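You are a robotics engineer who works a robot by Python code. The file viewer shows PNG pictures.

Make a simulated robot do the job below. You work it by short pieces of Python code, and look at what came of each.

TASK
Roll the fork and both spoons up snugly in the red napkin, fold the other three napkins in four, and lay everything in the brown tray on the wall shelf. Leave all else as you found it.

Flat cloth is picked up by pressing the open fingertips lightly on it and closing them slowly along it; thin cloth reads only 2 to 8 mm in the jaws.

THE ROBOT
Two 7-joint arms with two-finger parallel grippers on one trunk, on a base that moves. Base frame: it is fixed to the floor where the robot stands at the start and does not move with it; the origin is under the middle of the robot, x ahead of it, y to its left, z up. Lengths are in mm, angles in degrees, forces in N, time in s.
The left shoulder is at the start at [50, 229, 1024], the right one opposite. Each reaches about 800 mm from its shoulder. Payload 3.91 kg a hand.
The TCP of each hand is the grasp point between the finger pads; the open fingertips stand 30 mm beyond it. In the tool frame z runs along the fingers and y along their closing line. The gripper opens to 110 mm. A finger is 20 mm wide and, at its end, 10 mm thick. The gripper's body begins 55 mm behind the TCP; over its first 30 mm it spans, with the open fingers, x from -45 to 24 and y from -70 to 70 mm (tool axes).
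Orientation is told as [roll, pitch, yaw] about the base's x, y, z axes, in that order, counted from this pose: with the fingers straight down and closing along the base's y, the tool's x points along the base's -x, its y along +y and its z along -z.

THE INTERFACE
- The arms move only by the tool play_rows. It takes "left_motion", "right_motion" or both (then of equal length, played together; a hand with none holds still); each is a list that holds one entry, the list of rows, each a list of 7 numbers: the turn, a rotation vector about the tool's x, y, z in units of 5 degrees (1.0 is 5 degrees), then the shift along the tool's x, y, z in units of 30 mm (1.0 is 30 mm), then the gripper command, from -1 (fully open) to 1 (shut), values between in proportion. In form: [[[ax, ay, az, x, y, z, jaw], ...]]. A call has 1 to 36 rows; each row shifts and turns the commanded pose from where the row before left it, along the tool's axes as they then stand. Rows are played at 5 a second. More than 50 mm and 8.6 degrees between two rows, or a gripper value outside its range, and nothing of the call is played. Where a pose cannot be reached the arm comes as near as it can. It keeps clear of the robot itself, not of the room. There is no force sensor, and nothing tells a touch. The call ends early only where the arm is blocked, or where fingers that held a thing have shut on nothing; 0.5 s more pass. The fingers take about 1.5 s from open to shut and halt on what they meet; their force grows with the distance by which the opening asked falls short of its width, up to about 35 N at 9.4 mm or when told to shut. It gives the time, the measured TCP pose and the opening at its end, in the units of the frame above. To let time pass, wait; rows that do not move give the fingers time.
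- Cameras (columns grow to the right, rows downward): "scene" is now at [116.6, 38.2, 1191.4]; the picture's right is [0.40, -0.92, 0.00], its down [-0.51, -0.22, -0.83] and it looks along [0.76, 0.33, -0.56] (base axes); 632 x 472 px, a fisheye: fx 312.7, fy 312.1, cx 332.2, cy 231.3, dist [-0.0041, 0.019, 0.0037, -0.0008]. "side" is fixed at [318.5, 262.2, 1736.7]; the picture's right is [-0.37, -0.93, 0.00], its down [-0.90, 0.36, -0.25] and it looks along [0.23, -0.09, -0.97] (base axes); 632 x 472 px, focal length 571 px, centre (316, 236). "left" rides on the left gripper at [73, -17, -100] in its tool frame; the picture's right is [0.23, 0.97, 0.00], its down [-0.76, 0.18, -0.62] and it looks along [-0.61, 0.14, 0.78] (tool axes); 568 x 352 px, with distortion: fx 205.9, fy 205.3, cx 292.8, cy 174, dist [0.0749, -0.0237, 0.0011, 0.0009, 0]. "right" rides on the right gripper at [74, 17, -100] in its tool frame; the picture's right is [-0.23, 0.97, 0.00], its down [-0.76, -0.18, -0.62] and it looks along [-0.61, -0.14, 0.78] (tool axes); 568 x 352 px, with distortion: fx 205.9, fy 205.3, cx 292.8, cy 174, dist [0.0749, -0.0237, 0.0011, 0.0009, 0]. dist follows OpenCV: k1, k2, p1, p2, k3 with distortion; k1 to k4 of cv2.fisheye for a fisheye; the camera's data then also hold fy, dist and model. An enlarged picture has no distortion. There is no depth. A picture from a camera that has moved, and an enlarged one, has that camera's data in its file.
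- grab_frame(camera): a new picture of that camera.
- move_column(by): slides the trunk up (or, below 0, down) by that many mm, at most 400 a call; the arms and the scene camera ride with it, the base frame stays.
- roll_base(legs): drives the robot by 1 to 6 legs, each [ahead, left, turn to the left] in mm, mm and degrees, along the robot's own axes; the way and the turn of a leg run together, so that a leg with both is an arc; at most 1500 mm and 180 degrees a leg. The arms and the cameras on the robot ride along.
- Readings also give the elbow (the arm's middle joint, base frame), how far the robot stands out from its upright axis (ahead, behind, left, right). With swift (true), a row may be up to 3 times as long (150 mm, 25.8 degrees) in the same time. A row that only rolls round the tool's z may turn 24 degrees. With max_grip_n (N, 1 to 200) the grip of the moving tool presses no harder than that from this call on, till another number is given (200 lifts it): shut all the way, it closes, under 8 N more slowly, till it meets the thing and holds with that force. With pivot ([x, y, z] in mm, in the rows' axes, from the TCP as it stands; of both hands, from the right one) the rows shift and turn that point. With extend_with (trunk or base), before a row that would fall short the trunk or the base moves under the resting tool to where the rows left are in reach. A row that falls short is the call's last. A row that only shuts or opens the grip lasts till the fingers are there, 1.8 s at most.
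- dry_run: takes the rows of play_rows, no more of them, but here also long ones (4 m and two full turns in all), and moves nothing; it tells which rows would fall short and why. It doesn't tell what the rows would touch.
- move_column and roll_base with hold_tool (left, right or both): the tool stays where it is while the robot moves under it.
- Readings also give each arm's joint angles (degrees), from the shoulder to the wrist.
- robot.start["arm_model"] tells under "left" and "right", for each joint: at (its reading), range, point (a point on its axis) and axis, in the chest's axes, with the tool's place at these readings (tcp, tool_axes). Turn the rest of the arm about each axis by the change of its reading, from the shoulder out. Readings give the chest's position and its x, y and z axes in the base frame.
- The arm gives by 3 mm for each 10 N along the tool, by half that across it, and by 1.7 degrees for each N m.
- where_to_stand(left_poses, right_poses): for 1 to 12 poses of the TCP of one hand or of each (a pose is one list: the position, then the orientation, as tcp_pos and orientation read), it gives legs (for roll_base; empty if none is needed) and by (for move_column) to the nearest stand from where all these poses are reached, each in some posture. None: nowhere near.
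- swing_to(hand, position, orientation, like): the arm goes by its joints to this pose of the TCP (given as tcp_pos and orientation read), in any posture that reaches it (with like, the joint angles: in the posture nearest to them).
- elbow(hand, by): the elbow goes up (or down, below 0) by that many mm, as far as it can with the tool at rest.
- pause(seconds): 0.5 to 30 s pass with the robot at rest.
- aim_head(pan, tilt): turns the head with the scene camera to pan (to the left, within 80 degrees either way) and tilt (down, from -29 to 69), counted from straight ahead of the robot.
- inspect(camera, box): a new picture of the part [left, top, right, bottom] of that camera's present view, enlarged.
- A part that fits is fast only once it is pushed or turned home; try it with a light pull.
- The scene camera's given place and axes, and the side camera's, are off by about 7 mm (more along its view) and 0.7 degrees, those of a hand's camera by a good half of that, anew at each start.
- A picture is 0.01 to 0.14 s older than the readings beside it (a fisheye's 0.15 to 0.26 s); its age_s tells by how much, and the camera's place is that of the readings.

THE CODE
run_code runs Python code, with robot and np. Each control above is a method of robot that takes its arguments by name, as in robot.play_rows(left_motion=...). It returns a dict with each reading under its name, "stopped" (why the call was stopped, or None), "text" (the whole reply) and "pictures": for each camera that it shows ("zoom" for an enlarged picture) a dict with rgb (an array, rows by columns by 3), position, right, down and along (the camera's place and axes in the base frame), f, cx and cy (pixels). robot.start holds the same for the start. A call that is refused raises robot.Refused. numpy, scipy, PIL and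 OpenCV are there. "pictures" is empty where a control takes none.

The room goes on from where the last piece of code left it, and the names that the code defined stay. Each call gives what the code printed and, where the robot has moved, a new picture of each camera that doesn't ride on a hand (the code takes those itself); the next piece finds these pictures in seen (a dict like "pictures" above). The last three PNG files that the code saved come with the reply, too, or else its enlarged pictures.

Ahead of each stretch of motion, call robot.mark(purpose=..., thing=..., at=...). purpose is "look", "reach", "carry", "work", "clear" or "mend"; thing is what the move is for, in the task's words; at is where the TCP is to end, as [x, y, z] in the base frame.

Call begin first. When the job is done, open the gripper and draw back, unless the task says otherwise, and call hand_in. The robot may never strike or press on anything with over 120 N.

Request:
begin()

```text
The code runs in /workdir/runs/start0.
t: 0.0
left_tcp_pos: [383.3, 308.8, 932.0]
left_orientation: [0.1, -0.2, 0.4]
left_gripper_width: 109.9
left_joint angles: [-29.1, 120.8, 35.1, 116.3, 114.8, -80.3, 41.3]
left_elbow: [145.9, 488.9, 1163.9]
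right_tcp_pos: [410.8, -59.5, 947.4]
right_orientation: [-0.1, 0.1, 0.3]
right_gripper_width: 109.9
right_joint angles: [103.2, 25.7, -85.0, 102.0, -75.9, 97.9, -102.4]
right_elbow: [330.0, -345.0, 1091.8]
trunk travel left (down, up): [-244.0, 259.0]
robot x, y, heading: [-0.9, -3.2, -0.3]
stands out: [460.0, 300.0, 560.0, 400.0]
chest position: [-0.1, 0.1, 1024.2]
chest axes: [[1.0, 0.0, 0.0], [0.0, 1.0, 0.0], [0.0, 0.0, 1.0]]
head pan, tilt: [23.6, 34.0]
at 0 s; pictures: scene, side
```

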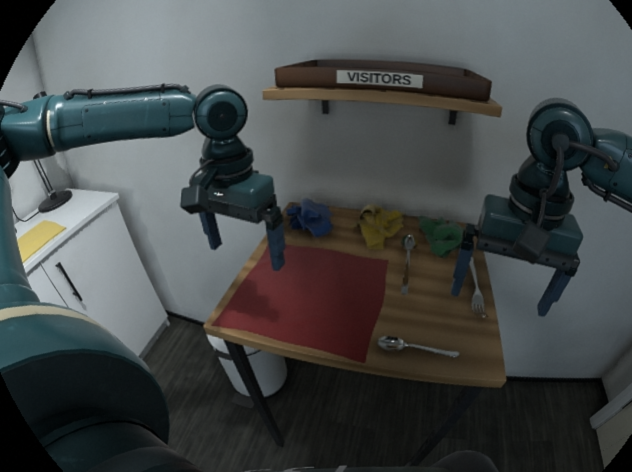

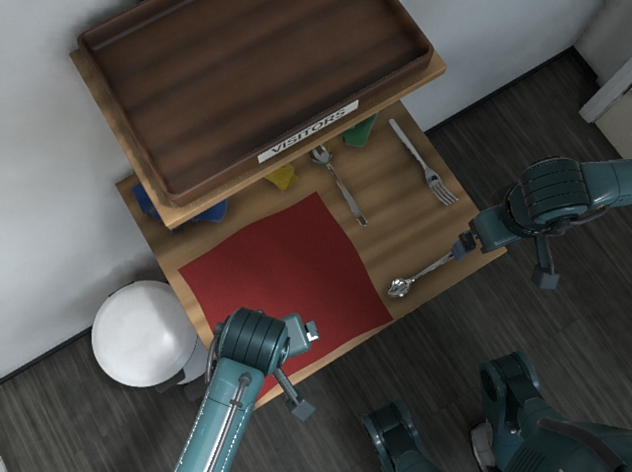

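```python
import json, os
print(robot.start.keys())
for k,v in robot.start.items():
    if k not in('pictures','text'): print(k, v)
for c,p in robot.start['pictures'].items():
    print(c,{k:(v if k!='rgb' else v.shape) for k,v in p.items()})
print([m for m in dir(robot) if not m.startswith('_')])
r=robot.inspect(camera='scene',box=[270,170,490,290])
z1=r['pictures']['zoom']
r=robot.inspect(camera='scene',box=[190,180,520,410])
z2=r['pictures']['zoom']
r=robot.inspect(camera='side',box=[90,60,520,420])
z3=r['pictures']['zoom']
print({k:(v if k!='rgb' else v.shape) for k,v in z3.items()})
```

```text
dict_keys(['stopped', 'text', 't', 'left_tcp_pos', 'left_orientation', 'left_gripper_width', 'left_joint angles', 'left_elbow', 'right_tcp_pos', 'right_orientation', 'right_gripper_width', 'right_joint angles', 'right_elbow', 'trunk travel left (down, up)', 'robot x, y, heading', 'stands out', 'chest position', 'chest axes', 'head pan, tilt', 'pictures', 'arm_model'])
stopped None
t 0.0
left_tcp_pos [383.3, 308.8, 932.0]
left_orientation [0.1, -0.2, 0.4]
left_gripper_width 109.9
left_joint angles [-29.1, 120.8, 35.1, 116.3, 114.8, -80.3, 41.3]
left_elbow [145.9, 488.9, 1163.9]
right_tcp_pos [410.8, -59.5, 947.4]
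right_orientation [-0.1, 0.1, 0.3]
right_gripper_width 109.9
right_joint angles [103.2, 25.7, -85.0, 102.0, -75.9, 97.9, -102.4]
right_elbow [330.0, -345.0, 1091.8]
trunk travel left (down, up) [-244.0, 259.0]
robot x, y, heading [-0.9, -3.2, -0.3]
stands out [460.0, 300.0, 560.0, 400.0]
chest position [-0.1, 0.1, 1024.2]
chest axes [[1.0, 0.0, 0.0], [0.0, 1.0, 0.0], [0.0, 0.0, 1.0]]
head pan, tilt [23.6, 34.0]
arm_model {'left': {'at': [-29.07, 120.81, 35.14, 116.32, 114.82, -80.3, 41.34], 'range': [[-66.0, 170.0], [-23.0, 147.0], [-147.0, 147.0], [2.0, 144.0], [-164.0, 164.0], [-115.0, 115.0], [-172.0, 172.0]], 'point': [[50.0, 164.6, 0.0], [50.0, 229.0, 0.0], [73.1, 308.9, 41.6], [146.2, 489.4, 139.5], [230.7, 440.2, 131.8], [382.8, 308.6, 97.6], [383.0, 308.7, 42.6]], 'axis': [[0.0, -1.0, 0.0], [0.8741, 0.0, -0.4858], [-0.2488, -0.8589, -0.4477], [0.1619, 0.4188, -0.8935], [-0.7456, 0.6451, 0.1672], [-0.6547, -0.7559, -0.0031], [-0.003, -0.0016, 1.0]], 'slides': [False, False, False, False, False, False, False], 'tcp': [383.4, 308.9, -92.4], 'tool_axes': [[-1.0, -0.0078, -0.003], [-0.0078, 1.0, 0.0016], [0.003, 0.0016, -1.0]]}, 'right': {'at': [103.2, 25.67, -85.0, 102.02, -75.92, 97.93, -102.4], 'range': [[-66.0, 170.0], [-23.0, 147.0], [-147.0, 147.0], [2.0, 144.0], [-164.0, 164.0], [-115.0, 115.0], [-172.0, 172.0]], 'point': [[50.0, -164.6, 0.0], [50.0, -229.0, 0.0], [131.6, -269.3, 19.1], [330.0, -345.3, 67.5], [368.9, -257.1, 85.4], [411.4, -59.5, 113.2], [411.3, -59.6, 58.2]], 'axis': [[0.0, -1.0, 0.0], [0.2284, 0.0, -0.9736], [0.8775, -0.4331, 0.2058], [-0.2643, -0.0786, 0.9612], [0.2086, 0.9684, 0.1365], [-0.9776, 0.2103, 0.0016], [-0.0019, -0.0011, -1.0]], 'slides': [False, False, False, False, False, False, False], 'tcp': [411.1, -59.7, -76.8], 'tool_axes':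 [[-1.0, -0.0045, 0.0019], [-0.0045, 1.0, -0.0011], [-0.0019, -0.0011, -1.0]]}}
scene {'position': array([ 116.6,   38.2, 1191.4]), 'right': array([ 0.4001, -0.9165,  0.    ]), 'down': array([-0.513 , -0.2239, -0.8287]), 'along': array([ 0.7595,  0.3315, -0.5597]), 'f': 312.7, 'cx': 332.2, 'cy': 231.3, 'fy': 312.1, 'dist': array([-0.0041,  0.019 ,  0.0037, -0.0008]), 'model': 'fisheye', 'age_s': 0.179, 'rgb': (472, 632, 3)}
right {'position': array([ 337.3,  -43.4, 1047.3]), 'right': array([ 0.2218,  0.9751, -0.0024]), 'down': array([ 0.7636, -0.1722,  0.6224]), 'along': array([ 0.6065, -0.1398, -0.7827]), 'f': 205.9, 'cx': 292.8, 'cy': 174.0, 'fy': 205.3, 'dist': array([ 0.0749, -0.0237,  0.0011,  0.0009,  0.    ]), 'model': 'radial', 'age_s': 0.029, 'rgb': (352, 568, 3)}
left {'position': array([ 309.5,  290.2, 1031.3]), 'right': array([-2.359e-01,  9.718e-01, -3.000e-04]), 'down': array([0.758 , 0.1842, 0.6256]), 'along': array([ 0.608 ,  0.1473, -0.7801]), 'f': 205.9, 'cx': 292.8, 'cy': 174.0, 'fy': 205.3, 'dist': array([ 0.0749, -0.0237,  0.0011,  0.0009,  0.    ]), 'model': 'radial', 'age_s': 0.017, 'rgb': (352, 568, 3)}
side {'position': array([ 318.5,  262.2, 1736.7]), 'right': array([-0.3684, -0.9297,  0.    ]), 'down': array([-0.9011,  0.3571, -0.246 ]), 'along': array([ 0.2287, -0.0906, -0.9693]), 'f': 571.1, 'cx': 316.0, 'cy': 236.0, 'age_s': 0.045, 'rgb': (472, 632, 3)}
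['Refused', 'start']
{'position': array([ 318.5,  262.2, 1736.7]), 'right': array([-0.3684, -0.9297,  0.    ]), 'down': array([-0.9011,  0.3571, -0.246 ]), 'along': array([ 0.2287, -0.0906, -0.9693]), 'f': 748.8, 'cx': 330.4, 'cy': 230.8, 'age_s': 0.045, 'rgb': (472, 632, 3)}
at 0 s; pictures: 002_zoom.png, 003_zoom.png, 004_zoom.png
```

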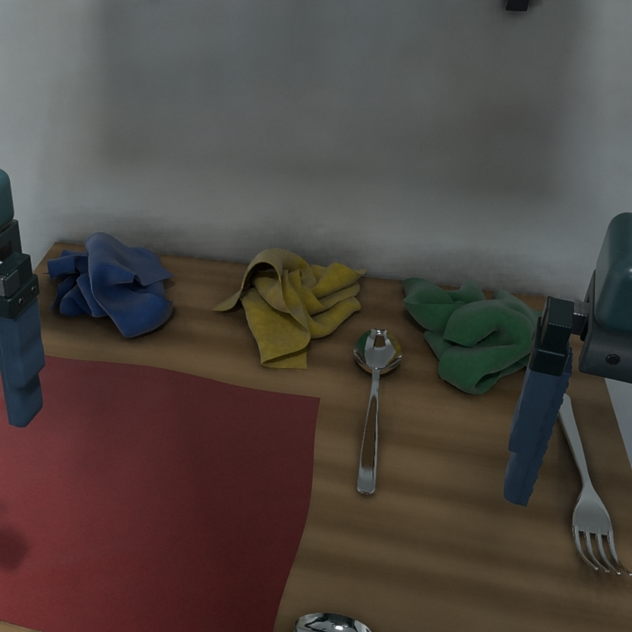

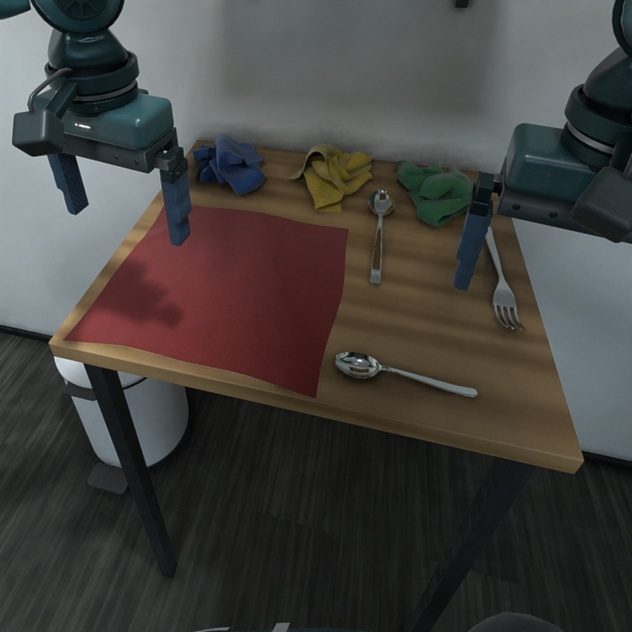

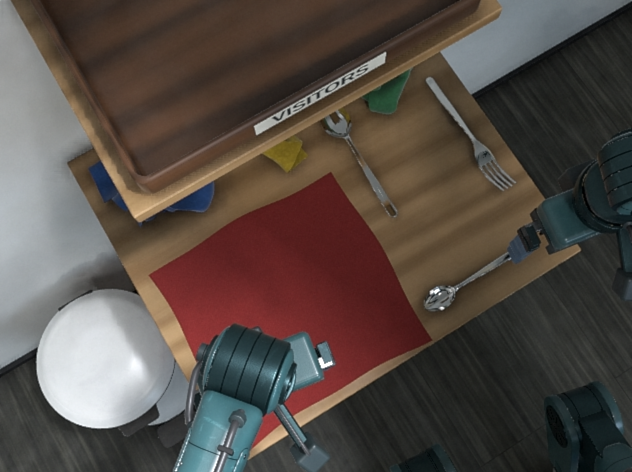

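```python
import cv2
from PIL import Image
from scipy.spatial.transform import Rotation as Rot
def ray(p,uv):
    uv=np.atleast_2d(np.array(uv,float))
    fx=p['f'];fy=p.get('fy',fx)
    K=np.array([[fx,0,p['cx']],[0,fy,p['cy']],[0,0,1]])
    m=p.get('model')
    if m=='fisheye':
        xy=cv2.fisheye.undistortPoints(uv.reshape(-1,1,2),K,np.array(p['dist'],float)).reshape(-1,2)
    elif m=='radial':
        xy=cv2.undistortPointsIter(uv.reshape(-1,1,2),K,np.array(p['dist'],float),None,None,(3,100,1e-9)).reshape(-1,2)
    else:
        xy=(uv-[p['cx'],p['cy']])/[fx,fy]
    d=xy[:,:1]*np.array(p['right'])+xy[:,1:]*np.array(p['down'])+np.array(p['along'])
    return d/np.linalg.norm(d,axis=1,keepdims=True)
def onz(p,uv,z):
    d=ray(p,uv);o=np.array(p['position'])
    return o+d*((z-o[2])/d[:,2:3])
def proj(p,P):
    P=np.atleast_2d(np.array(P,float))-np.array(p['position'])
    c=np.stack([P@np.array(p['right']),P@np.array(p['down']),P@np.array(p['along'])],1)
    fx=p['f'];fy=p.get('fy',fx)
    K=np.array([[fx,0,p['cx']],[0,fy,p['cy']],[0,0,1]])
    m=p.get('model')
    if m=='fisheye':
        r=np.hypot(c[:,0],c[:,1]);th=np.arctan2(r,c[:,2]);k=p['dist']
        td=th*(1+k[0]*th**2+k[1]*th**4+k[2]*th**6+k[3]*th**8)
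        s=td/np.maximum(r,1e-9)
        return np.stack([c[:,0]*s*fx+p['cx'],c[:,1]*s*fy+p['cy']],1)
    x=c[:,0]/c[:,2];y=c[:,1]/c[:,2]
    if m=='radial':
        k=p['dist'];r2=x*x+y*y
        r2c=np.minimum(r2,3.2)
        f=1+k[0]*r2c+k[1]*r2c**2+k[4]*r2c**3
        x,y=x*f+2*k[2]*x*y+k[3]*(r2+2*x*x),y*f+k[2]*(r2+2*y*y)+2*k[3]*x*y
    out=np.stack([x*fx+p['cx'],y*fy+p['cy']],1)
    out[c[:,2]<=0]=-1e5
    return out
def tri(*obs):
    A=np.zeros((3,3));b=np.zeros(3);L=[]
    for p,uv in obs:
        d=ray(p,uv)[0];o=np.array(p['position']);M=np.eye(3)-np.outer(d,d);A+=M;b+=M@o;L.append((M,o))
    X=np.linalg.solve(A,b)
    return X,[round(float(np.linalg.norm(M@(X-o))),1) for M,o in L]
np.set_printoptions(precision=1,suppress=True,linewidth=150)
def save(name,img,s=1):
    im=Image.fromarray(np.ascontiguousarray(img).astype(np.uint8))
    if s!=1: im=im.resize((int(im.width*s),int(im.height*s)),Image.LANCZOS)
    im.save(name)
def grab(c):
    return robot.grab_frame(camera=c)['pictures'][c]
def zoom(c,box):
    return robot.inspect(camera=c,box=[int(b) for b in box])['pictures']['zoom']
S0=robot.start['pictures']
L0=grab('left');R0=grab('right')
save('l.png',L0['rgb'],2);save('r.png',R0['rgb'],2)
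for name,a,b in [('napFR',(348,229),(331,172)),('napNR',(316,397),(431,340)),('tabNR',(583,459),(581,250)),('spoon1 end',(376,281),(393,215)),('tab FL',(198,140),(68,163)),('fork tip',(512,330),(506,186)),('spoon2 bowl',(335,360),(424,305))]:
    print(name,tri((z2,a),(z3,b)))
```

```text
napFR (array([623.2, 136.5, 776.4]), [5.3, 5.3])
napNR (array([367.3, 100.2, 778.2]), [6.9, 6.9])
tabNR (array([ 398.4, -121.2,  790.3]), [2.4, 2.4])
spoon1 end (array([536.2,  81.1, 780.4]), [6.9, 6.9])
tab FL (array([773. , 463.3, 767.8]), [8.1, 8.1])
fork tip (array([513. , -67.2, 792.8]), [2.9, 2.9])
spoon2 bowl (array([410.3,  93. , 783.5]), [5.1, 5.1])
at 0 s; pictures: l.png, r.png
```

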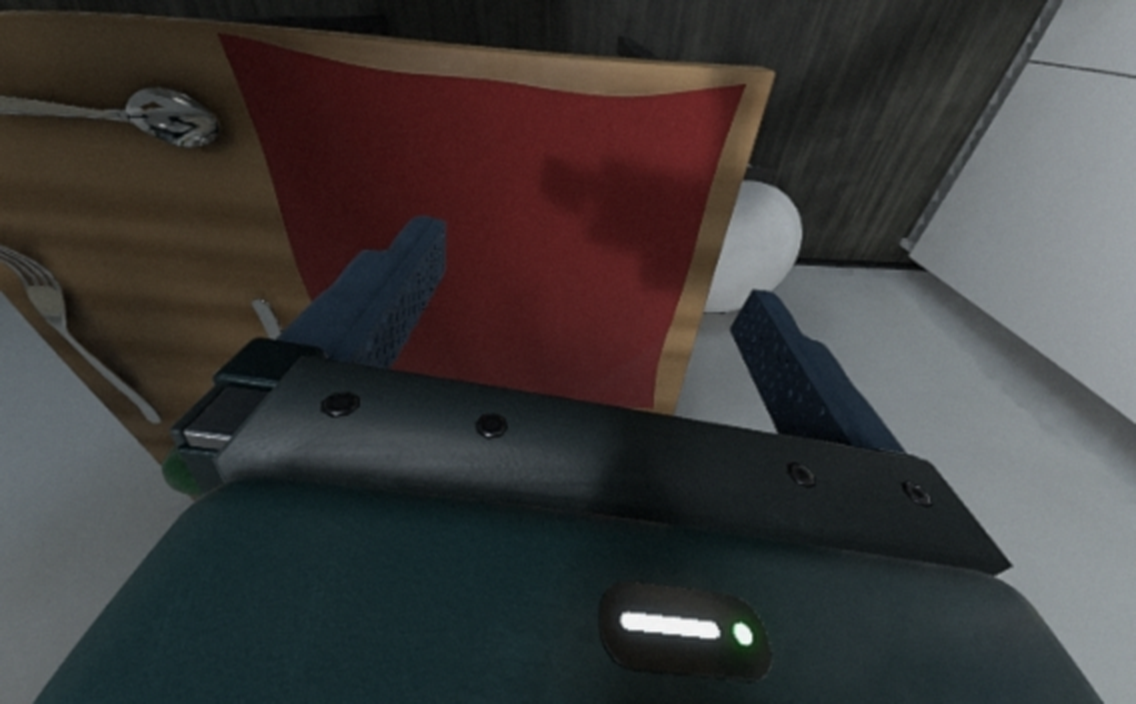

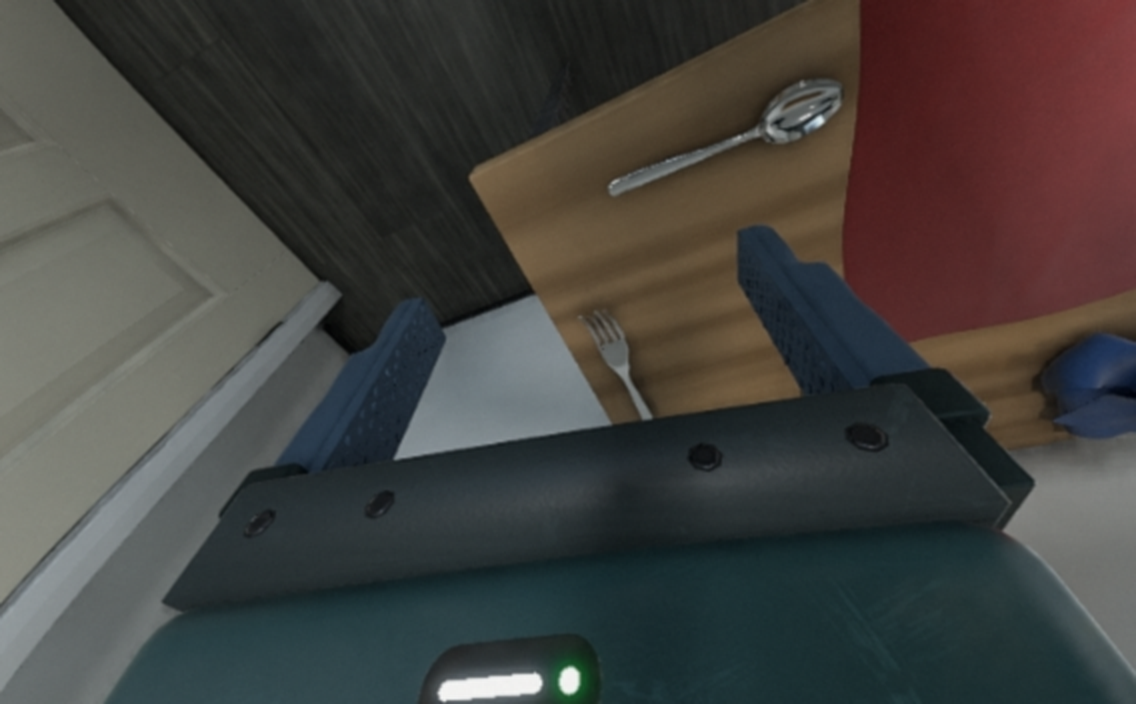

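```python
SC=grab('scene');SD=grab('side')
def crops(p,pts,name,h=16,s=8):
    tiles=[]
    for uv in pts:
        u,v=int(round(uv[0])),int(round(uv[1]))
        img=np.pad(p['rgb'],((h,h),(h,h),(0,0)))
        t=img[v:v+2*h+1,u:u+2*h+1]
        t=np.clip(t.astype(float)*1.6,0,255).astype(np.uint8)
        t=cv2.resize(t,None,fx=s,fy=s,interpolation=cv2.INTER_CUBIC)
        c=(int((uv[0]-u+h+.5)*s),int((uv[1]-v+h+.5)*s))
        cv2.drawMarker(t,c,(0,255,0),cv2.MARKER_CROSS,10,1)
        tiles.append(t)
    while len(tiles)%4: tiles.append(tiles[0]*0)
    rows=[np.hstack(tiles[i:i+4]) for i in range(0,len(tiles),4)]
    save(name,np.vstack(rows))
obs={
 'napNR':{'L':(109,16.5),'sc':(316,397),'sd':(431,340)},
 'napNL':{'L':(372.5,42),'sc':(64,340)},
 'napFL':{'L':(327,203),'sd':(149,275)},
 'napFR':{'sc':(348,229),'sd':(331,172)},
 'tabNR':{'R':(235,88.5),'sc':(583,459),'sd':(581,250)},
 'tabNL':{'L':(387,35),'sc':(50,343)},
 'sp1end':{'L':(129,150),'sc':(376,282),'sd':(393,216)},
 'sp2end':{'R':(304,94.5),'sc':(477,394)},
 'forkend':{'L':(79,210),'sd':(428,78)},
 'tabFL':{'sc':(198,140),'sd':(68,163)},
}
cams={'L':L0,'R':R0,'sc':z2,'sd':z3}
for c in ['L','sc','sd']:
    crops(cams[c],[o[c] for o in obs.values() if c in o],f'c_{c}.png')
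for k,o in obs.items(): print(k,tri(*[(cams[c],uv) for c,uv in o.items()]))
```

```text
napNR (array([370.6, 102.6, 758.9]), [8.3, 12.4, 5.6])
napNL (array([326. , 371.7, 769.4]), [9.1, 9.1])
napFL (array([581.6, 420.9, 753.9]), [3.4, 3.4])
napFR (array([623.2, 136.5, 776.4]), [5.3, 5.3])
tabNR (array([ 396.9, -123. ,  791. ]), [4.7, 1.3, 4.6])
tabNL (array([317.1, 382.5, 770.3]), [9.1, 9.1])
sp1end (array([542.2,  82.6, 760.5]), [9.0, 13.5, 5.5])
sp2end (array([419.2, -44.5, 795.8]), [4.5, 4.5])
forkend (array([713. , -41.4, 747.7]), [3.5, 3.5])
tabFL (array([773. , 463.3, 767.8]), [8.1, 8.1])
at 0 s; pictures: c_L.png, c_sc.png, c_sd.png
```

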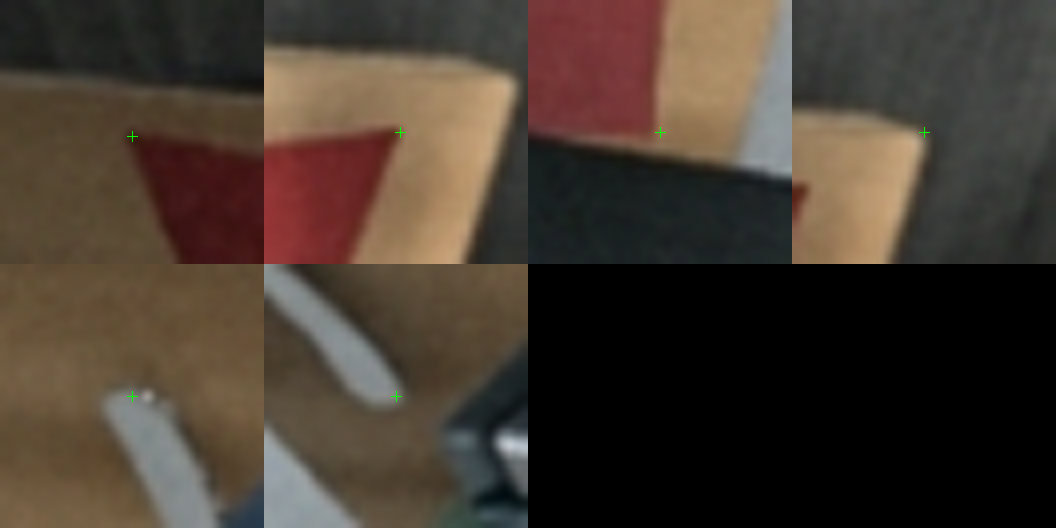

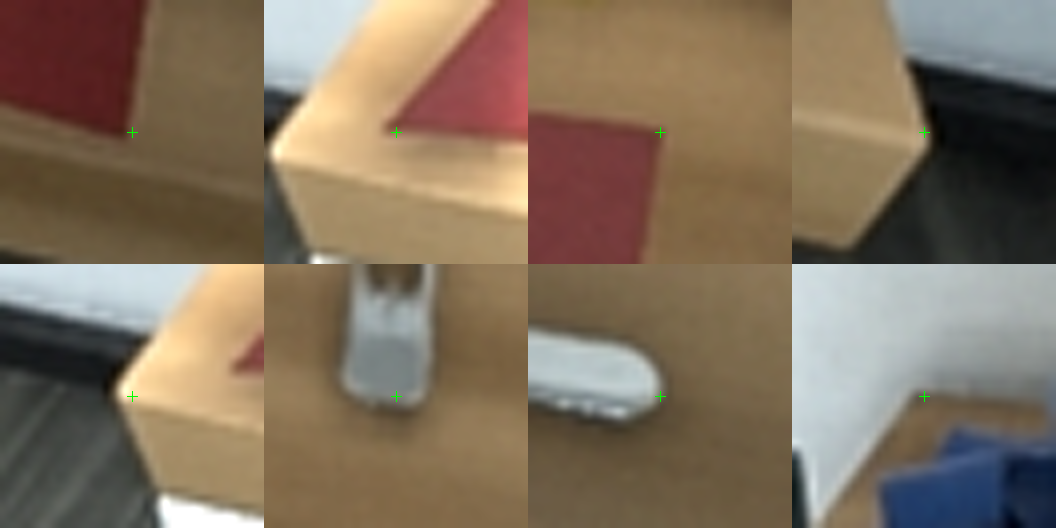

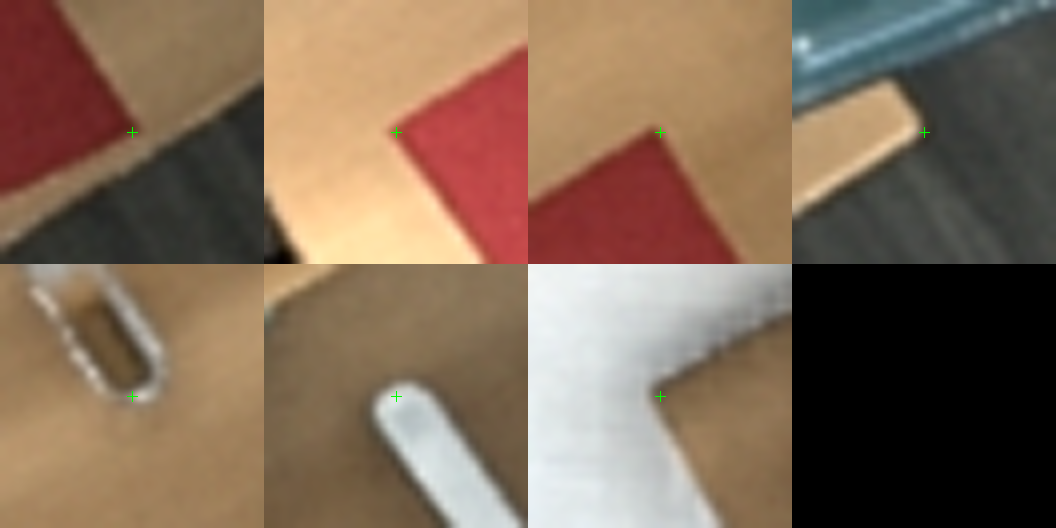

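```python
R_base=np.diag([-1.,1,-1])
def Rof(ori): return Rot.from_euler('xyz',ori,degrees=True).as_matrix()@R_base
def oriof(R): return Rot.from_matrix(R@R_base.T).as_euler('xyz',degrees=True)
ST=dict(robot.start)
print(np.round(Rof(ST['left_orientation']),4).T.tolist())
def fingerpts(hand,st=None):
    st=st or ST
    p=np.array(st[hand+'_tcp_pos']);R=Rof(st[hand+'_orientation']);w=st[hand+'_gripper_width']/2
    out=[]
    for s in(1,-1):
        for x,y in [(10,w),(10,w+10),(-10,w+10),(-10,w)]:
            out.append(p+R@np.array([x,s*y,30]))
    return np.array(out)
def overlay(p,pts,name,gain=1.6,s=1,col=(0,255,0)):
    img=np.clip(p['rgb']*gain,0,255).astype(np.uint8).copy()
    if s!=1: img=cv2.resize(img,None,fx=s,fy=s,interpolation=cv2.INTER_CUBIC)
    for uv in proj(p,pts):
        if abs(uv[0])<5000: cv2.circle(img,(int(round((uv[0]+.5)*s-.5)),int(round((uv[1]+.5)*s-.5))),2,col,-1)
    save(name,img)
za=zoom('scene',[190,190,300,300]);zb=zoom('scene',[440,210,580,350]);zc=zoom('side',[430,200,520,290])
overlay(za,fingerpts('left'),'a.png');overlay(zb,fingerpts('right'),'b.png');overlay(zc,fingerpts('right'),'c.png')
print(proj(za,fingerpts('left')));print(proj(zb,fingerpts('right')));print(proj(zc,fingerpts('right')))
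```

```text
[[-1.0, -0.007, -0.0035], [-0.007, 1.0, 0.0017], [0.0035, 0.0018, -1.0]]
[[122.1 359.4]
 [ 95.3 350.9]
 [143.5 313. ]
 [169.7 321. ]
 [443.2 460.6]
 [475.1 470.6]
 [514.8 425. ]
 [483.7 415.6]]
[[ 63.1 354.3]
 [ 36.8 346.8]
 [ 41.1 313.3]
 [ 66.4 320.3]
 [388.2 447.6]
 [421.5 457.1]
 [408.5 414.3]
 [376.9 405.6]]
[[261.7 304.8]
 [229.3 317.9]
 [198.6 253.1]
 [230.9 240.2]
 [613.1 162.7]
 [644.6 149.9]
 [612.1  87. ]
 [580.7  99.6]]
at 0 s; pictures: a.png, b.png, c.png
```

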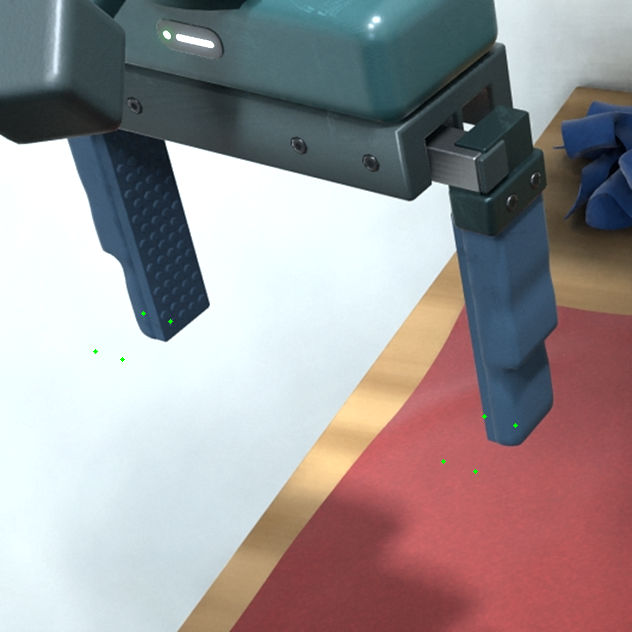

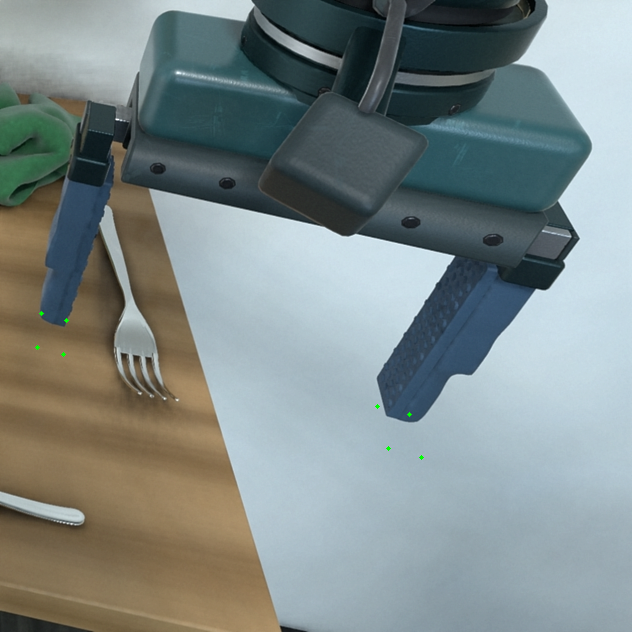

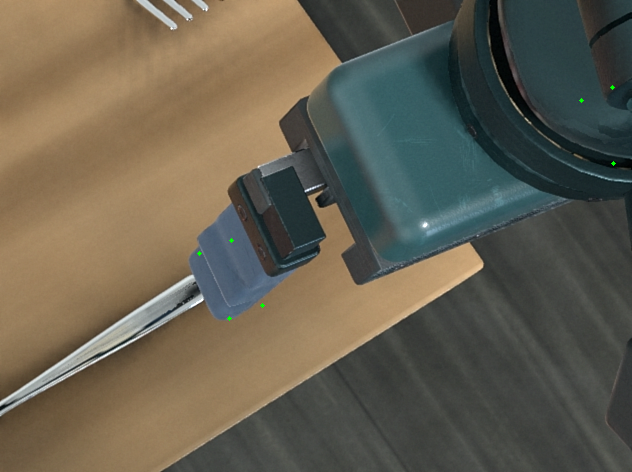

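```python
from scipy.optimize import least_squares
zl1=zoom('left',[170,90,260,180]);zl2=zoom('left',[340,125,430,215]);zr1=zoom('right',[160,130,250,220]);zr2=zoom('right',[340,95,430,185])
def ov(p,pts,gain=2.2):
    img=np.clip(p['rgb']*gain,0,255).astype(np.uint8).copy()
    for uv in proj(p,pts):
        if abs(uv[0])<5000: cv2.circle(img,(int(round(uv[0])),int(round(uv[1]))),2,(0,255,0),-1)
    return img
ims=[ov(zl1,fingerpts('left')),ov(zl2,fingerpts('left')),ov(zr1,fingerpts('right')),ov(zr2,fingerpts('right'))]
print([i.shape for i in ims])
save('a.png',np.hstack(ims[:2]));save('b.png',np.hstack(ims[2:]))
print(proj(zl1,fingerpts('left'))[4:],proj(zl2,fingerpts('left'))[:4],proj(zr1,fingerpts('right'))[4:],proj(zr2,fingerpts('right'))[:4])
crops(R0,[(235,88.5),(304,94.5),(290,158),(421,49),(430,5)],'c.png')
```

```text
[(351, 568, 3), (351, 568, 3), (351, 568, 3), (351, 568, 3)]
[[280.8  93.5]
 [218.4  80. ]
 [223.4 185.5]
 [280.6 196.8]] [[234.4  88.3]
 [283.4  98.9]
 [234.7 180.7]
 [189.  171.7]] [[326.1  65.1]
 [277.1  75.6]
 [324.9 157.7]
 [370.7 148.7]] [[243.5  70.9]
 [306.1  57.6]
 [300.  163.4]
 [242.6 174.6]]
at 0 s; pictures: a.png, b.png, c.png
```

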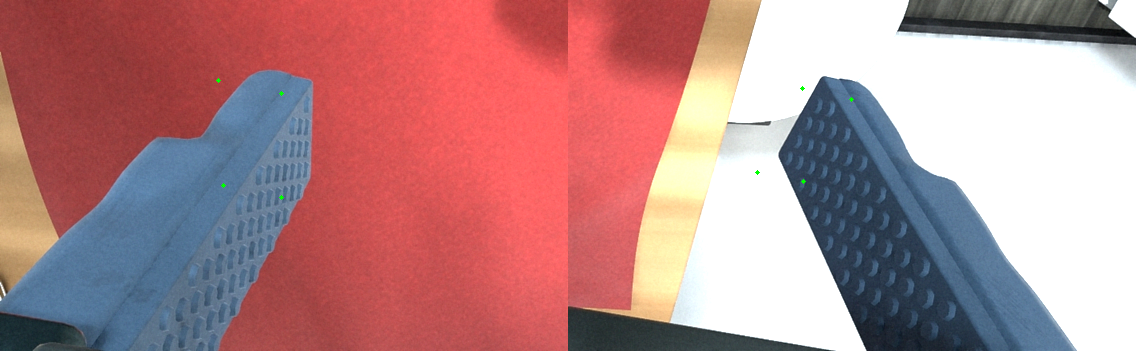

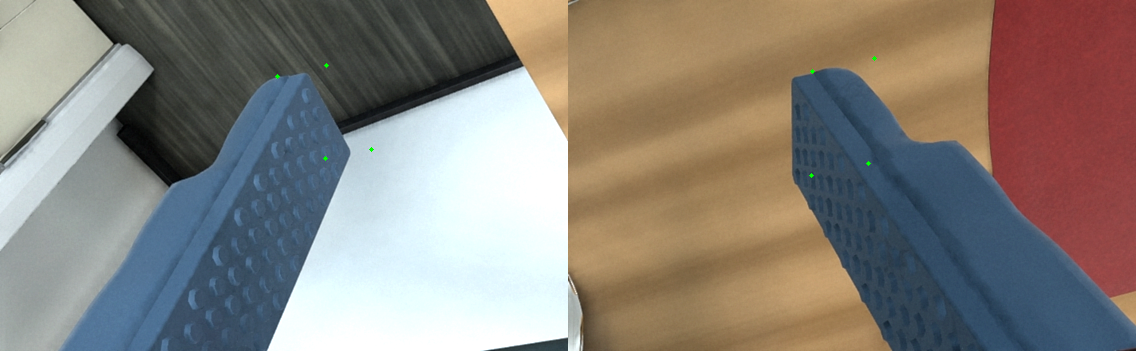

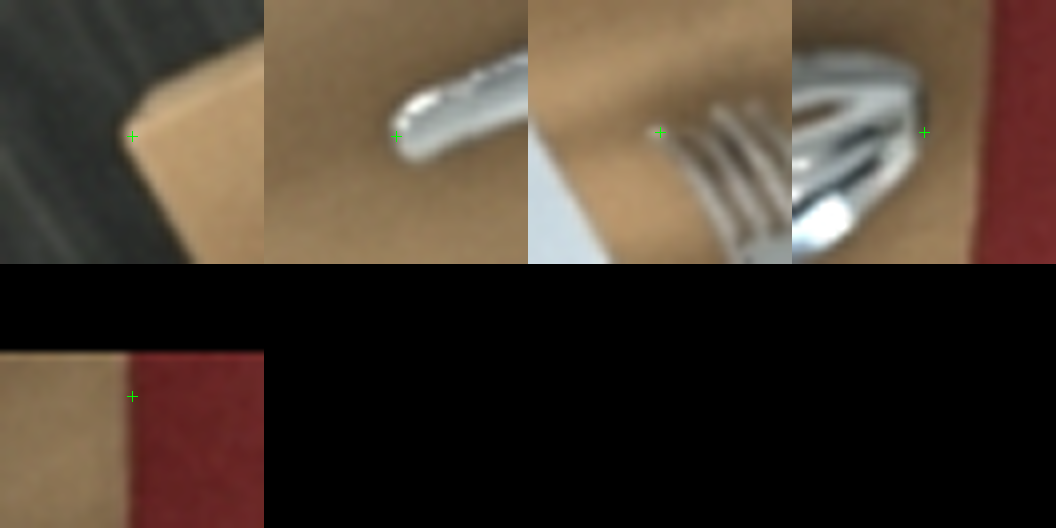

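```python
def corr(p,x):
    # x: shift (cam axes) 3, rot (cam axes, deg) 3
    q=dict(p);A=np.stack([p['right'],p['down'],p['along']],1).astype(float)
    U,_,Vt=np.linalg.svd(A);A=U@Vt
    q['position']=np.array(p['position'])+A@x[:3]
    B=A@Rot.from_rotvec(np.radians(x[3:6])).as_matrix()
    q['right'],q['down'],q['along']=B.T
    return q
tobs={
 'napNR':[('left',L0,(108.6,16)),('scene',z2,(315.5,397.7)),('side',z3,(431.7,340))],
 'napNL':[('left',L0,(372.5,41.5)),('scene',z2,(62.3,340))],
 'napFL':[('side',z3,(148.7,275))],
 'napFR':[('scene',z2,(348.3,228.7)),('side',z3,(330.6,171))],
 'tabNR':[('right',R0,(234,88.5)),('scene',z2,(583.5,460)),('side',z3,(581,249.7)),('side',zc,(485,265))],
 'tabNL':[('left',L0,(387.2,35.3)),('scene',z2,(48,342.5))],
 'tabFL':[('scene',z2,(197,139.3)),('side',z3,(66.7,162.3))],
 'sp1end':[('left',L0,(129,149.7)),('scene',z2,(375,282.3)),('side',z3,(393.5,216.3))],
 'sp2end':[('right',R0,(304.3,95)),('scene',z2,(477,393.5)),('scene',zb,(85,517))],
 'forkend':[('left',L0,(78.3,210.5)),('side',z3,(427.5,77)),('scene',zb,(108,207))],
 'forktine':[('right',R0,(289.5,157.8)),('scene',zb,(179,400)),('side',z3,(514,182))],
}
flat=['napNR','napNL','napFL','napFR','tabNR','tabNL','tabFL']
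fl=fingerpts('left');fr=fingerpts('right')
fobs=[('scene',za,'left',fl[0],(166,341)),('scene',za,'left',fl[3],(209,307)),('scene',za,'left',fl[4],(488,441)),
('scene',zb,'right',fr[0],(66,326)),('scene',zb,'right',fr[4],(387,417)),('scene',zb,'right',fr[7],(377,379)),
('side',zc,'right',fr[1],(218,321)),('side',zc,'right',fr[2],(188,256)),
('left',zl1,'left',fl[4],(312,79)),('left',zl1,'left',fl[7],(311,178)),('left',zl2,'left',fl[0],(255,76)),('left',zl2,'left',fl[3],(211,155)),
('right',zr1,'right',fr[4],(306,73)),('right',zr1,'right',fr[7],(350,152)),('right',zr2,'right',fr[0],(224,78)),('right',zr2,'right',fr[3],(225,180))]
names=list(tobs);cn=['scene','side','left','right']
X0=np.array([onz(tobs[n][0][1],tobs[n][0][2],770)[0] for n in names])
def unpack(x):
    C={c:x[6*i:6*i+6] for i,c in enumerate(cn)};off={'left':x[24:27],'right':x[27:30]}
    return C,off,x[30],x[31:].reshape(-1,3)
def cc(c,p,C,off):
    q=corr(p,C[c])
    if c in off: q['position']=q['position']+off[c]
    return q
def res(x):
    C,off,zt,X=unpack(x);r=[]
    for n,P in zip(names,X):
        for c,p,uv in tobs[n]:
            q=cc(c,p,C,off);dist=np.linalg.norm(P-q['position'])
            r+=list((proj(q,P)[0]-uv)*dist/p['f']/(1.0 if n in flat else 1.5))
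        r.append((P[2]-zt-(1 if n.startswith('nap') else 0))/0.7 if n in flat else (P[2]-zt-6)/6)
    for c,p,h,P,uv in fobs:
        q=cc(c,p,C,off);P=P+off[h];dist=np.linalg.norm(P-q['position'])
        r+=list((proj(q,P)[0]-uv)*dist/p['f']/1.0)
    for c in cn:
        s=1 if c in('scene','side') else .6
        r+=list(C[c][:3]/(np.array([4,4,8])*s))+list(C[c][3:]/(.5*s))
    r+=list(off['left']/2.5)+list(off['right']/2.5)
    return np.array(r)
sol=least_squares(res,np.r_[np.zeros(30),770,X0.ravel()])
CAL,OFF,ZT,X=unpack(sol.x)
np.set_printoptions(precision=2)
print(sol.cost,CAL,OFF,ZT);print(np.round(sol.fun,1))
cov=np.linalg.inv(sol.jac.T@sol.jac);print('sd zt',cov[30,30]**.5)
for n,P in zip(names,X):print(n,P)
np.set_printoptions(precision=1)
```

```text
21.213197727067694 {'scene': array([-3.13,  2.16, -5.46, -0.5 , -0.5 ,  0.4 ]), 'side': array([ 0.51,  1.06,  8.21,  0.17,  0.06, -0.15]), 'left': array([-3.79,  3.15, -2.83, -0.06, -0.25, -0.09]), 'right': array([ 2.85, -1.45,  0.68, -0.19,  0.25,  0.07])} {'left': array([-0.82, -3.59,  1.05]), 'right': array([2.41, 2.95, 0.23])} 761.4886008349163
[-0.3  0.2 -0.4 -0.1  0.1  0.2 -0.2  0.4 -0.1  0.5  0.   0.   0.   0.   0.   0.5 -0.2 -0.3  0.4 -0.1  0.4  0.   0.6  0.7 -0.4 -0.  -0.6 -0.2  0.4
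  0.3 -0.   0.4  0.1  0.   0.1 -0.3  0.1  0.1 -0.1 -0.   0.6 -0.8  0.4  0.8 -0.2 -0.5  0.4  0.   0.3 -0.4 -0.1  0.5 -0.1 -0.2 -0.3  0.8 -0.7 -1.1
 -0.3 -1.  -0.1  1.1 -0.8  1.1  0.3 -0.2  1.4 -0.4  0.5  0.5 -0.8 -0.9 -0.3  0.8  1.2 -0.  -0.2 -0.3 -1.3  0.1  0.2 -0.2  0.1  0.3 -0.1 -0.   0.6
 -0.4 -0.6 -0.9  0.2 -0.2 -0.6  0.3  0.3 -0.  -0.5 -0.2 -0.2 -0.8  0.5 -0.7 -1.  -1.   0.8  0.1  0.3  1.   0.3  0.1 -0.3 -1.6  1.3 -0.6 -0.2 -0.8
 -0.3  1.2 -0.6  0.1 -0.6  0.8  0.2 -0.3 -1.4  0.4  1.   1.2  0.1]
sd zt 2.6261880016659886
napNR [367.09 100.92 762.32]
napNL [321.43 374.79 762.51]
napFL [581.11 412.72 762.49]
napFR [627.32 138.47 762.45]
tabNR [ 404.35 -130.28  761.74]
tabNL [313.09 387.69 761.52]
tabFL [771.2  468.46 761.41]
sp1end [536.66  82.18 764.54]
sp2end [430.77 -41.47 766.95]
forkend [708.33 -41.75 761.52]
forktine [519.34 -83.12 776.1 ]
at 0 s; pictures: none, as the robot has not moved
```

```python
def fix(c,p): return corr(p,CAL[c])
def G(c): return fix(c,grab(c))
def Z(c,box): return fix(c,zoom(c,box))
TA=np.radians(10.0)
U=np.array([np.cos(TA),np.sin(TA),0]);V=np.array([-np.sin(TA),np.cos(TA),0]);O=np.array([404.3,-130.3,0])
def W(u,v,z=None): return O+U*u+V*v+np.array([0,0,ZT if z is None else z])
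def T(P):
    P=np.array(P,float);d=P-O
    return np.stack([d@U,d@V,P[...,2]],-1)
def top(p,z=None,ur=(-40,500),vr=(-40,570),s=1.6,gain=1.7,grid=50):
    z=ZT if z is None else z
    us=np.arange(ur[1],ur[0],-1/s);vs=np.arange(vr[1],vr[0],-1/s)
    uu,vv=np.meshgrid(us,vs,indexing='ij')
    P=O+uu[...,None]*U+vv[...,None]*V+[0,0,z]
    uv=proj(p,P.reshape(-1,3)).reshape(len(us),len(vs),2).astype(np.float32)
    img=cv2.remap(p['rgb'],uv[...,0],uv[...,1],cv2.INTER_CUBIC)
    img=np.clip(255*(img/255.*gain)**0.85,0,255).astype(np.uint8)
    if grid:
        o=img.copy()
        for u in range(int(np.ceil(ur[0]/grid))*grid,int(ur[1]),grid):
            y=int(round((ur[1]-u)*s));cv2.line(o,(0,y),(o.shape[1],y),(255,255,255),1)
        for v in range(int(np.ceil(vr[0]/grid))*grid,int(vr[1]),grid):
            x=int(round((vr[1]-v)*s));cv2.line(o,(x,0),(x,o.shape[0]),(255,255,255),1)
        img=cv2.addWeighted(img,.75,o,.25,0)
        for u in range(int(np.ceil(ur[0]/grid))*grid,int(ur[1]),grid):
            cv2.putText(img,str(u),(2,int((ur[1]-u)*s)-2),0,.4,(0,255,255),1)
        for v in range(int(np.ceil(vr[0]/grid))*grid,int(vr[1]),grid):
            cv2.putText(img,str(v),(int((vr[1]-v)*s)+2,12),0,.4,(0,255,255),1)
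    return img
for n,P in zip(names,X):print(n,T(P))
save('a.png',top(fix('scene',z2)));save('b.png',top(fix('side',z3),gain=1.3))
zs=Z('scene',[250,30,520,150]);zd=Z('side',[50,0,460,240])
save('c.png',np.vstack([np.clip(zs['rgb'][150:480]*1.5,0,255),np.clip(zd['rgb']*1.3,0,255)]))
print(zs['rgb'].shape,zd['rgb'].shape)
```

```text
napNR [  3.5 234.2 762.3]
napNL [  6.1 511.8 762.5]
napFL [268.4 504.1 762.5]
napFR [266.3 226.  762.5]
tabNR [  0.1   0.  761.7]
tabNL [  0.1 526.  761.5]
tabFL [465.3 526.  761.4]
sp1end [167.2 186.3 764.5]
sp2end [ 41.5  82.9 767. ]
forkend [314.8  34.4 761.5]
forktine [121.5  26.5 776.1]
(632, 632, 3) (472, 632, 3)
at 0 s; pictures: a.png, b.png, c.png
```

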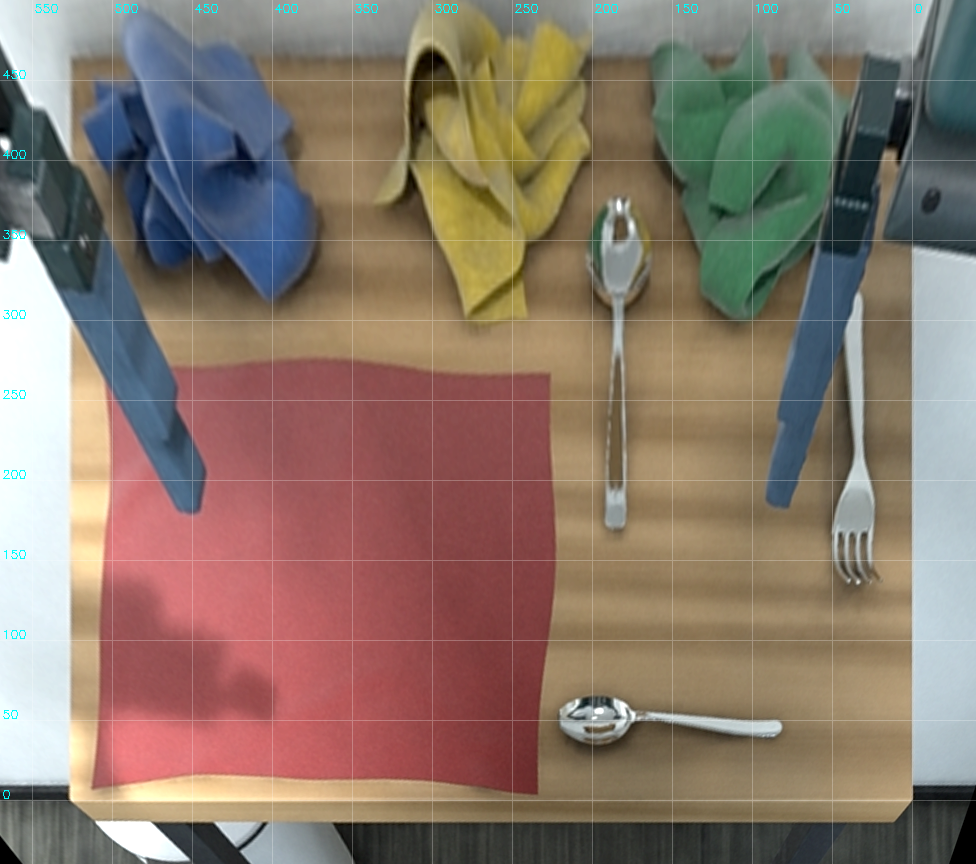

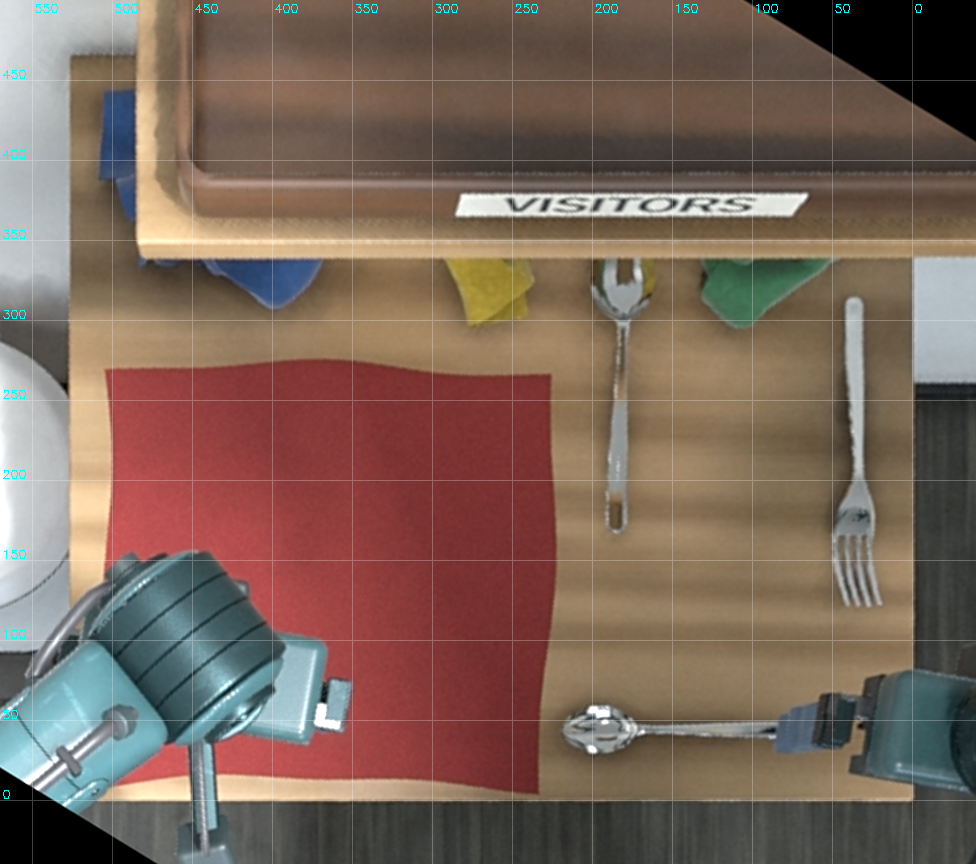

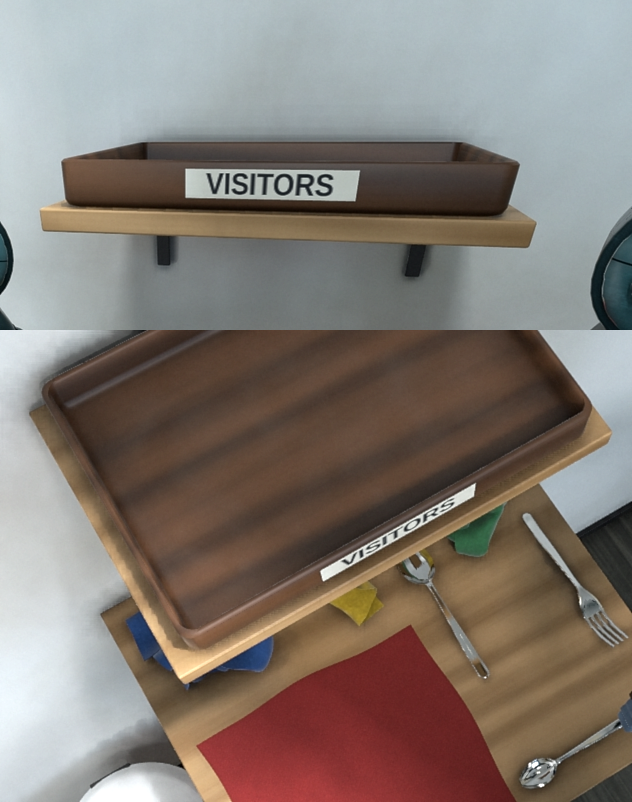

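```python
for n,a,b in [('shelf FL top',(40,209+150),(181,676-330)),('shelf FR top',(536,220+150),(611,432-330)),('shelf FL bot',(43,230+150),(186,683-330)),('label TL',(185,169+150),(320,569-330)),('label TR',(360,170+150),(476,484-330)),('label BL',(186,198+150),(324,581-330)),('rim FL',(64,160+150),(185,632-330)),('rim FR',(519,162+150),(589,405-330)),('rim BL',(143,143+150),(45,385-330))]:
    P,e=tri((zs,a),(zd,b));print(n,T(P),e)
zB=Z('scene',[280,190,340,250]);zY=Z('scene',[350,195,410,255]);zG=Z('scene',[412,205,472,265])
for n,z in zip('abc',(zB,zY,zG)): save(n+'.png',np.clip(z['rgb']*2.2,0,255))
```

```text
shelf FL top [ 214.2  451.4 1119.2] [0.2, 0.2]
shelf FR top [ 213.6   76.6 1121.2] [0.3, 0.3]
shelf FL bot [ 213.9  451.7 1103. ] [0.3, 0.3]
label TL [ 221.2  328.8 1149.1] [0.2, 0.2]
label TR [ 219.2  199.4 1149.9] [0.2, 0.2]
label BL [ 219.9  328.1 1129.1] [0.2, 0.2]
rim FL [ 227.6  431.3 1153.7] [0.0, 0.0]
rim FR [ 227.6   95.1 1154.8] [0.8, 0.8]
rim BL [ 451.9  430.4 1153.4] [0.7, 0.7]
at 0 s; pictures: a.png, b.png, c.png
```

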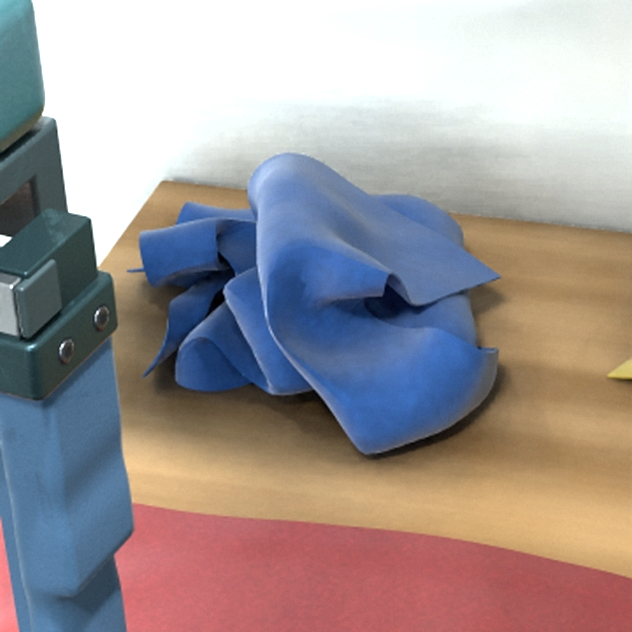

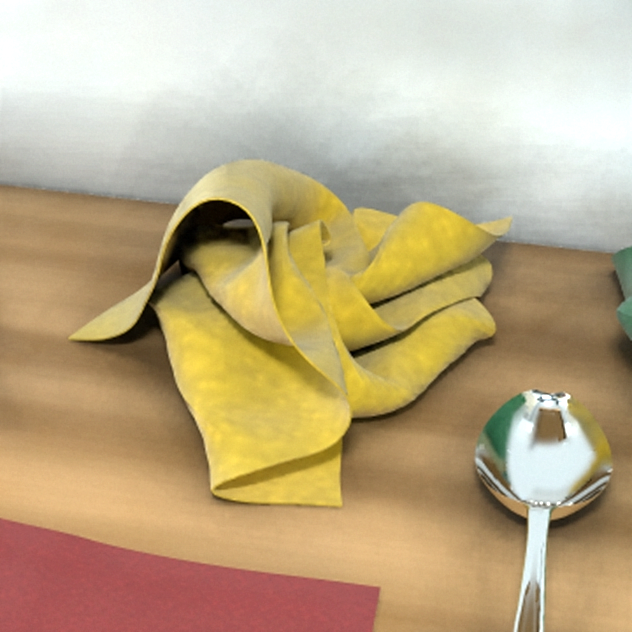

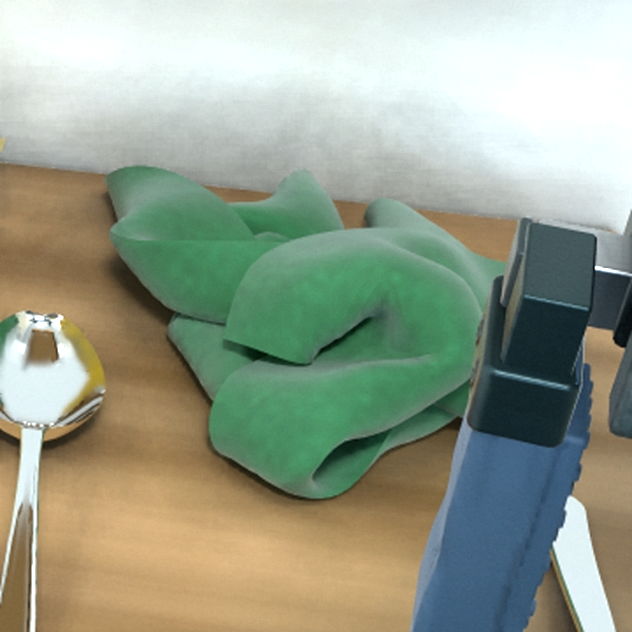

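```python
import time
SCf=fix('scene',SC);SDf=fix('side',SD)
save('a.png',np.hstack([top(SDf,z=0,ur=(-700,600),vr=(-400,1200),s=.45,grid=100,gain=2.5),top(SCf,z=0,ur=(-700,600),vr=(-400,1200),s=.45,grid=100,gain=3)]))
s1=Z('scene',[365,315,470,375]);s2=Z('side',[375,235,470,310]);s3=Z('side',[295,135,385,235]);s4=Z('side',[375,110,470,215])
print([s['rgb'].shape for s in (s1,s2,s3,s4)])
save('b.png',np.clip(s1['rgb']*1.7,0,255))
save('c.png',np.clip(np.vstack([np.hstack([s2['rgb'],s3['rgb']]),np.hstack([s4['rgb'],s4['rgb']*0])])*1.3,0,255))
print(T([0,0,0]))
```

```text
[(632, 632, 3), (472, 632, 3), (472, 632, 3), (472, 632, 3)]
[-375.5  198.5    0. ]
at 0 s; pictures: a.png, b.png, c.png
```

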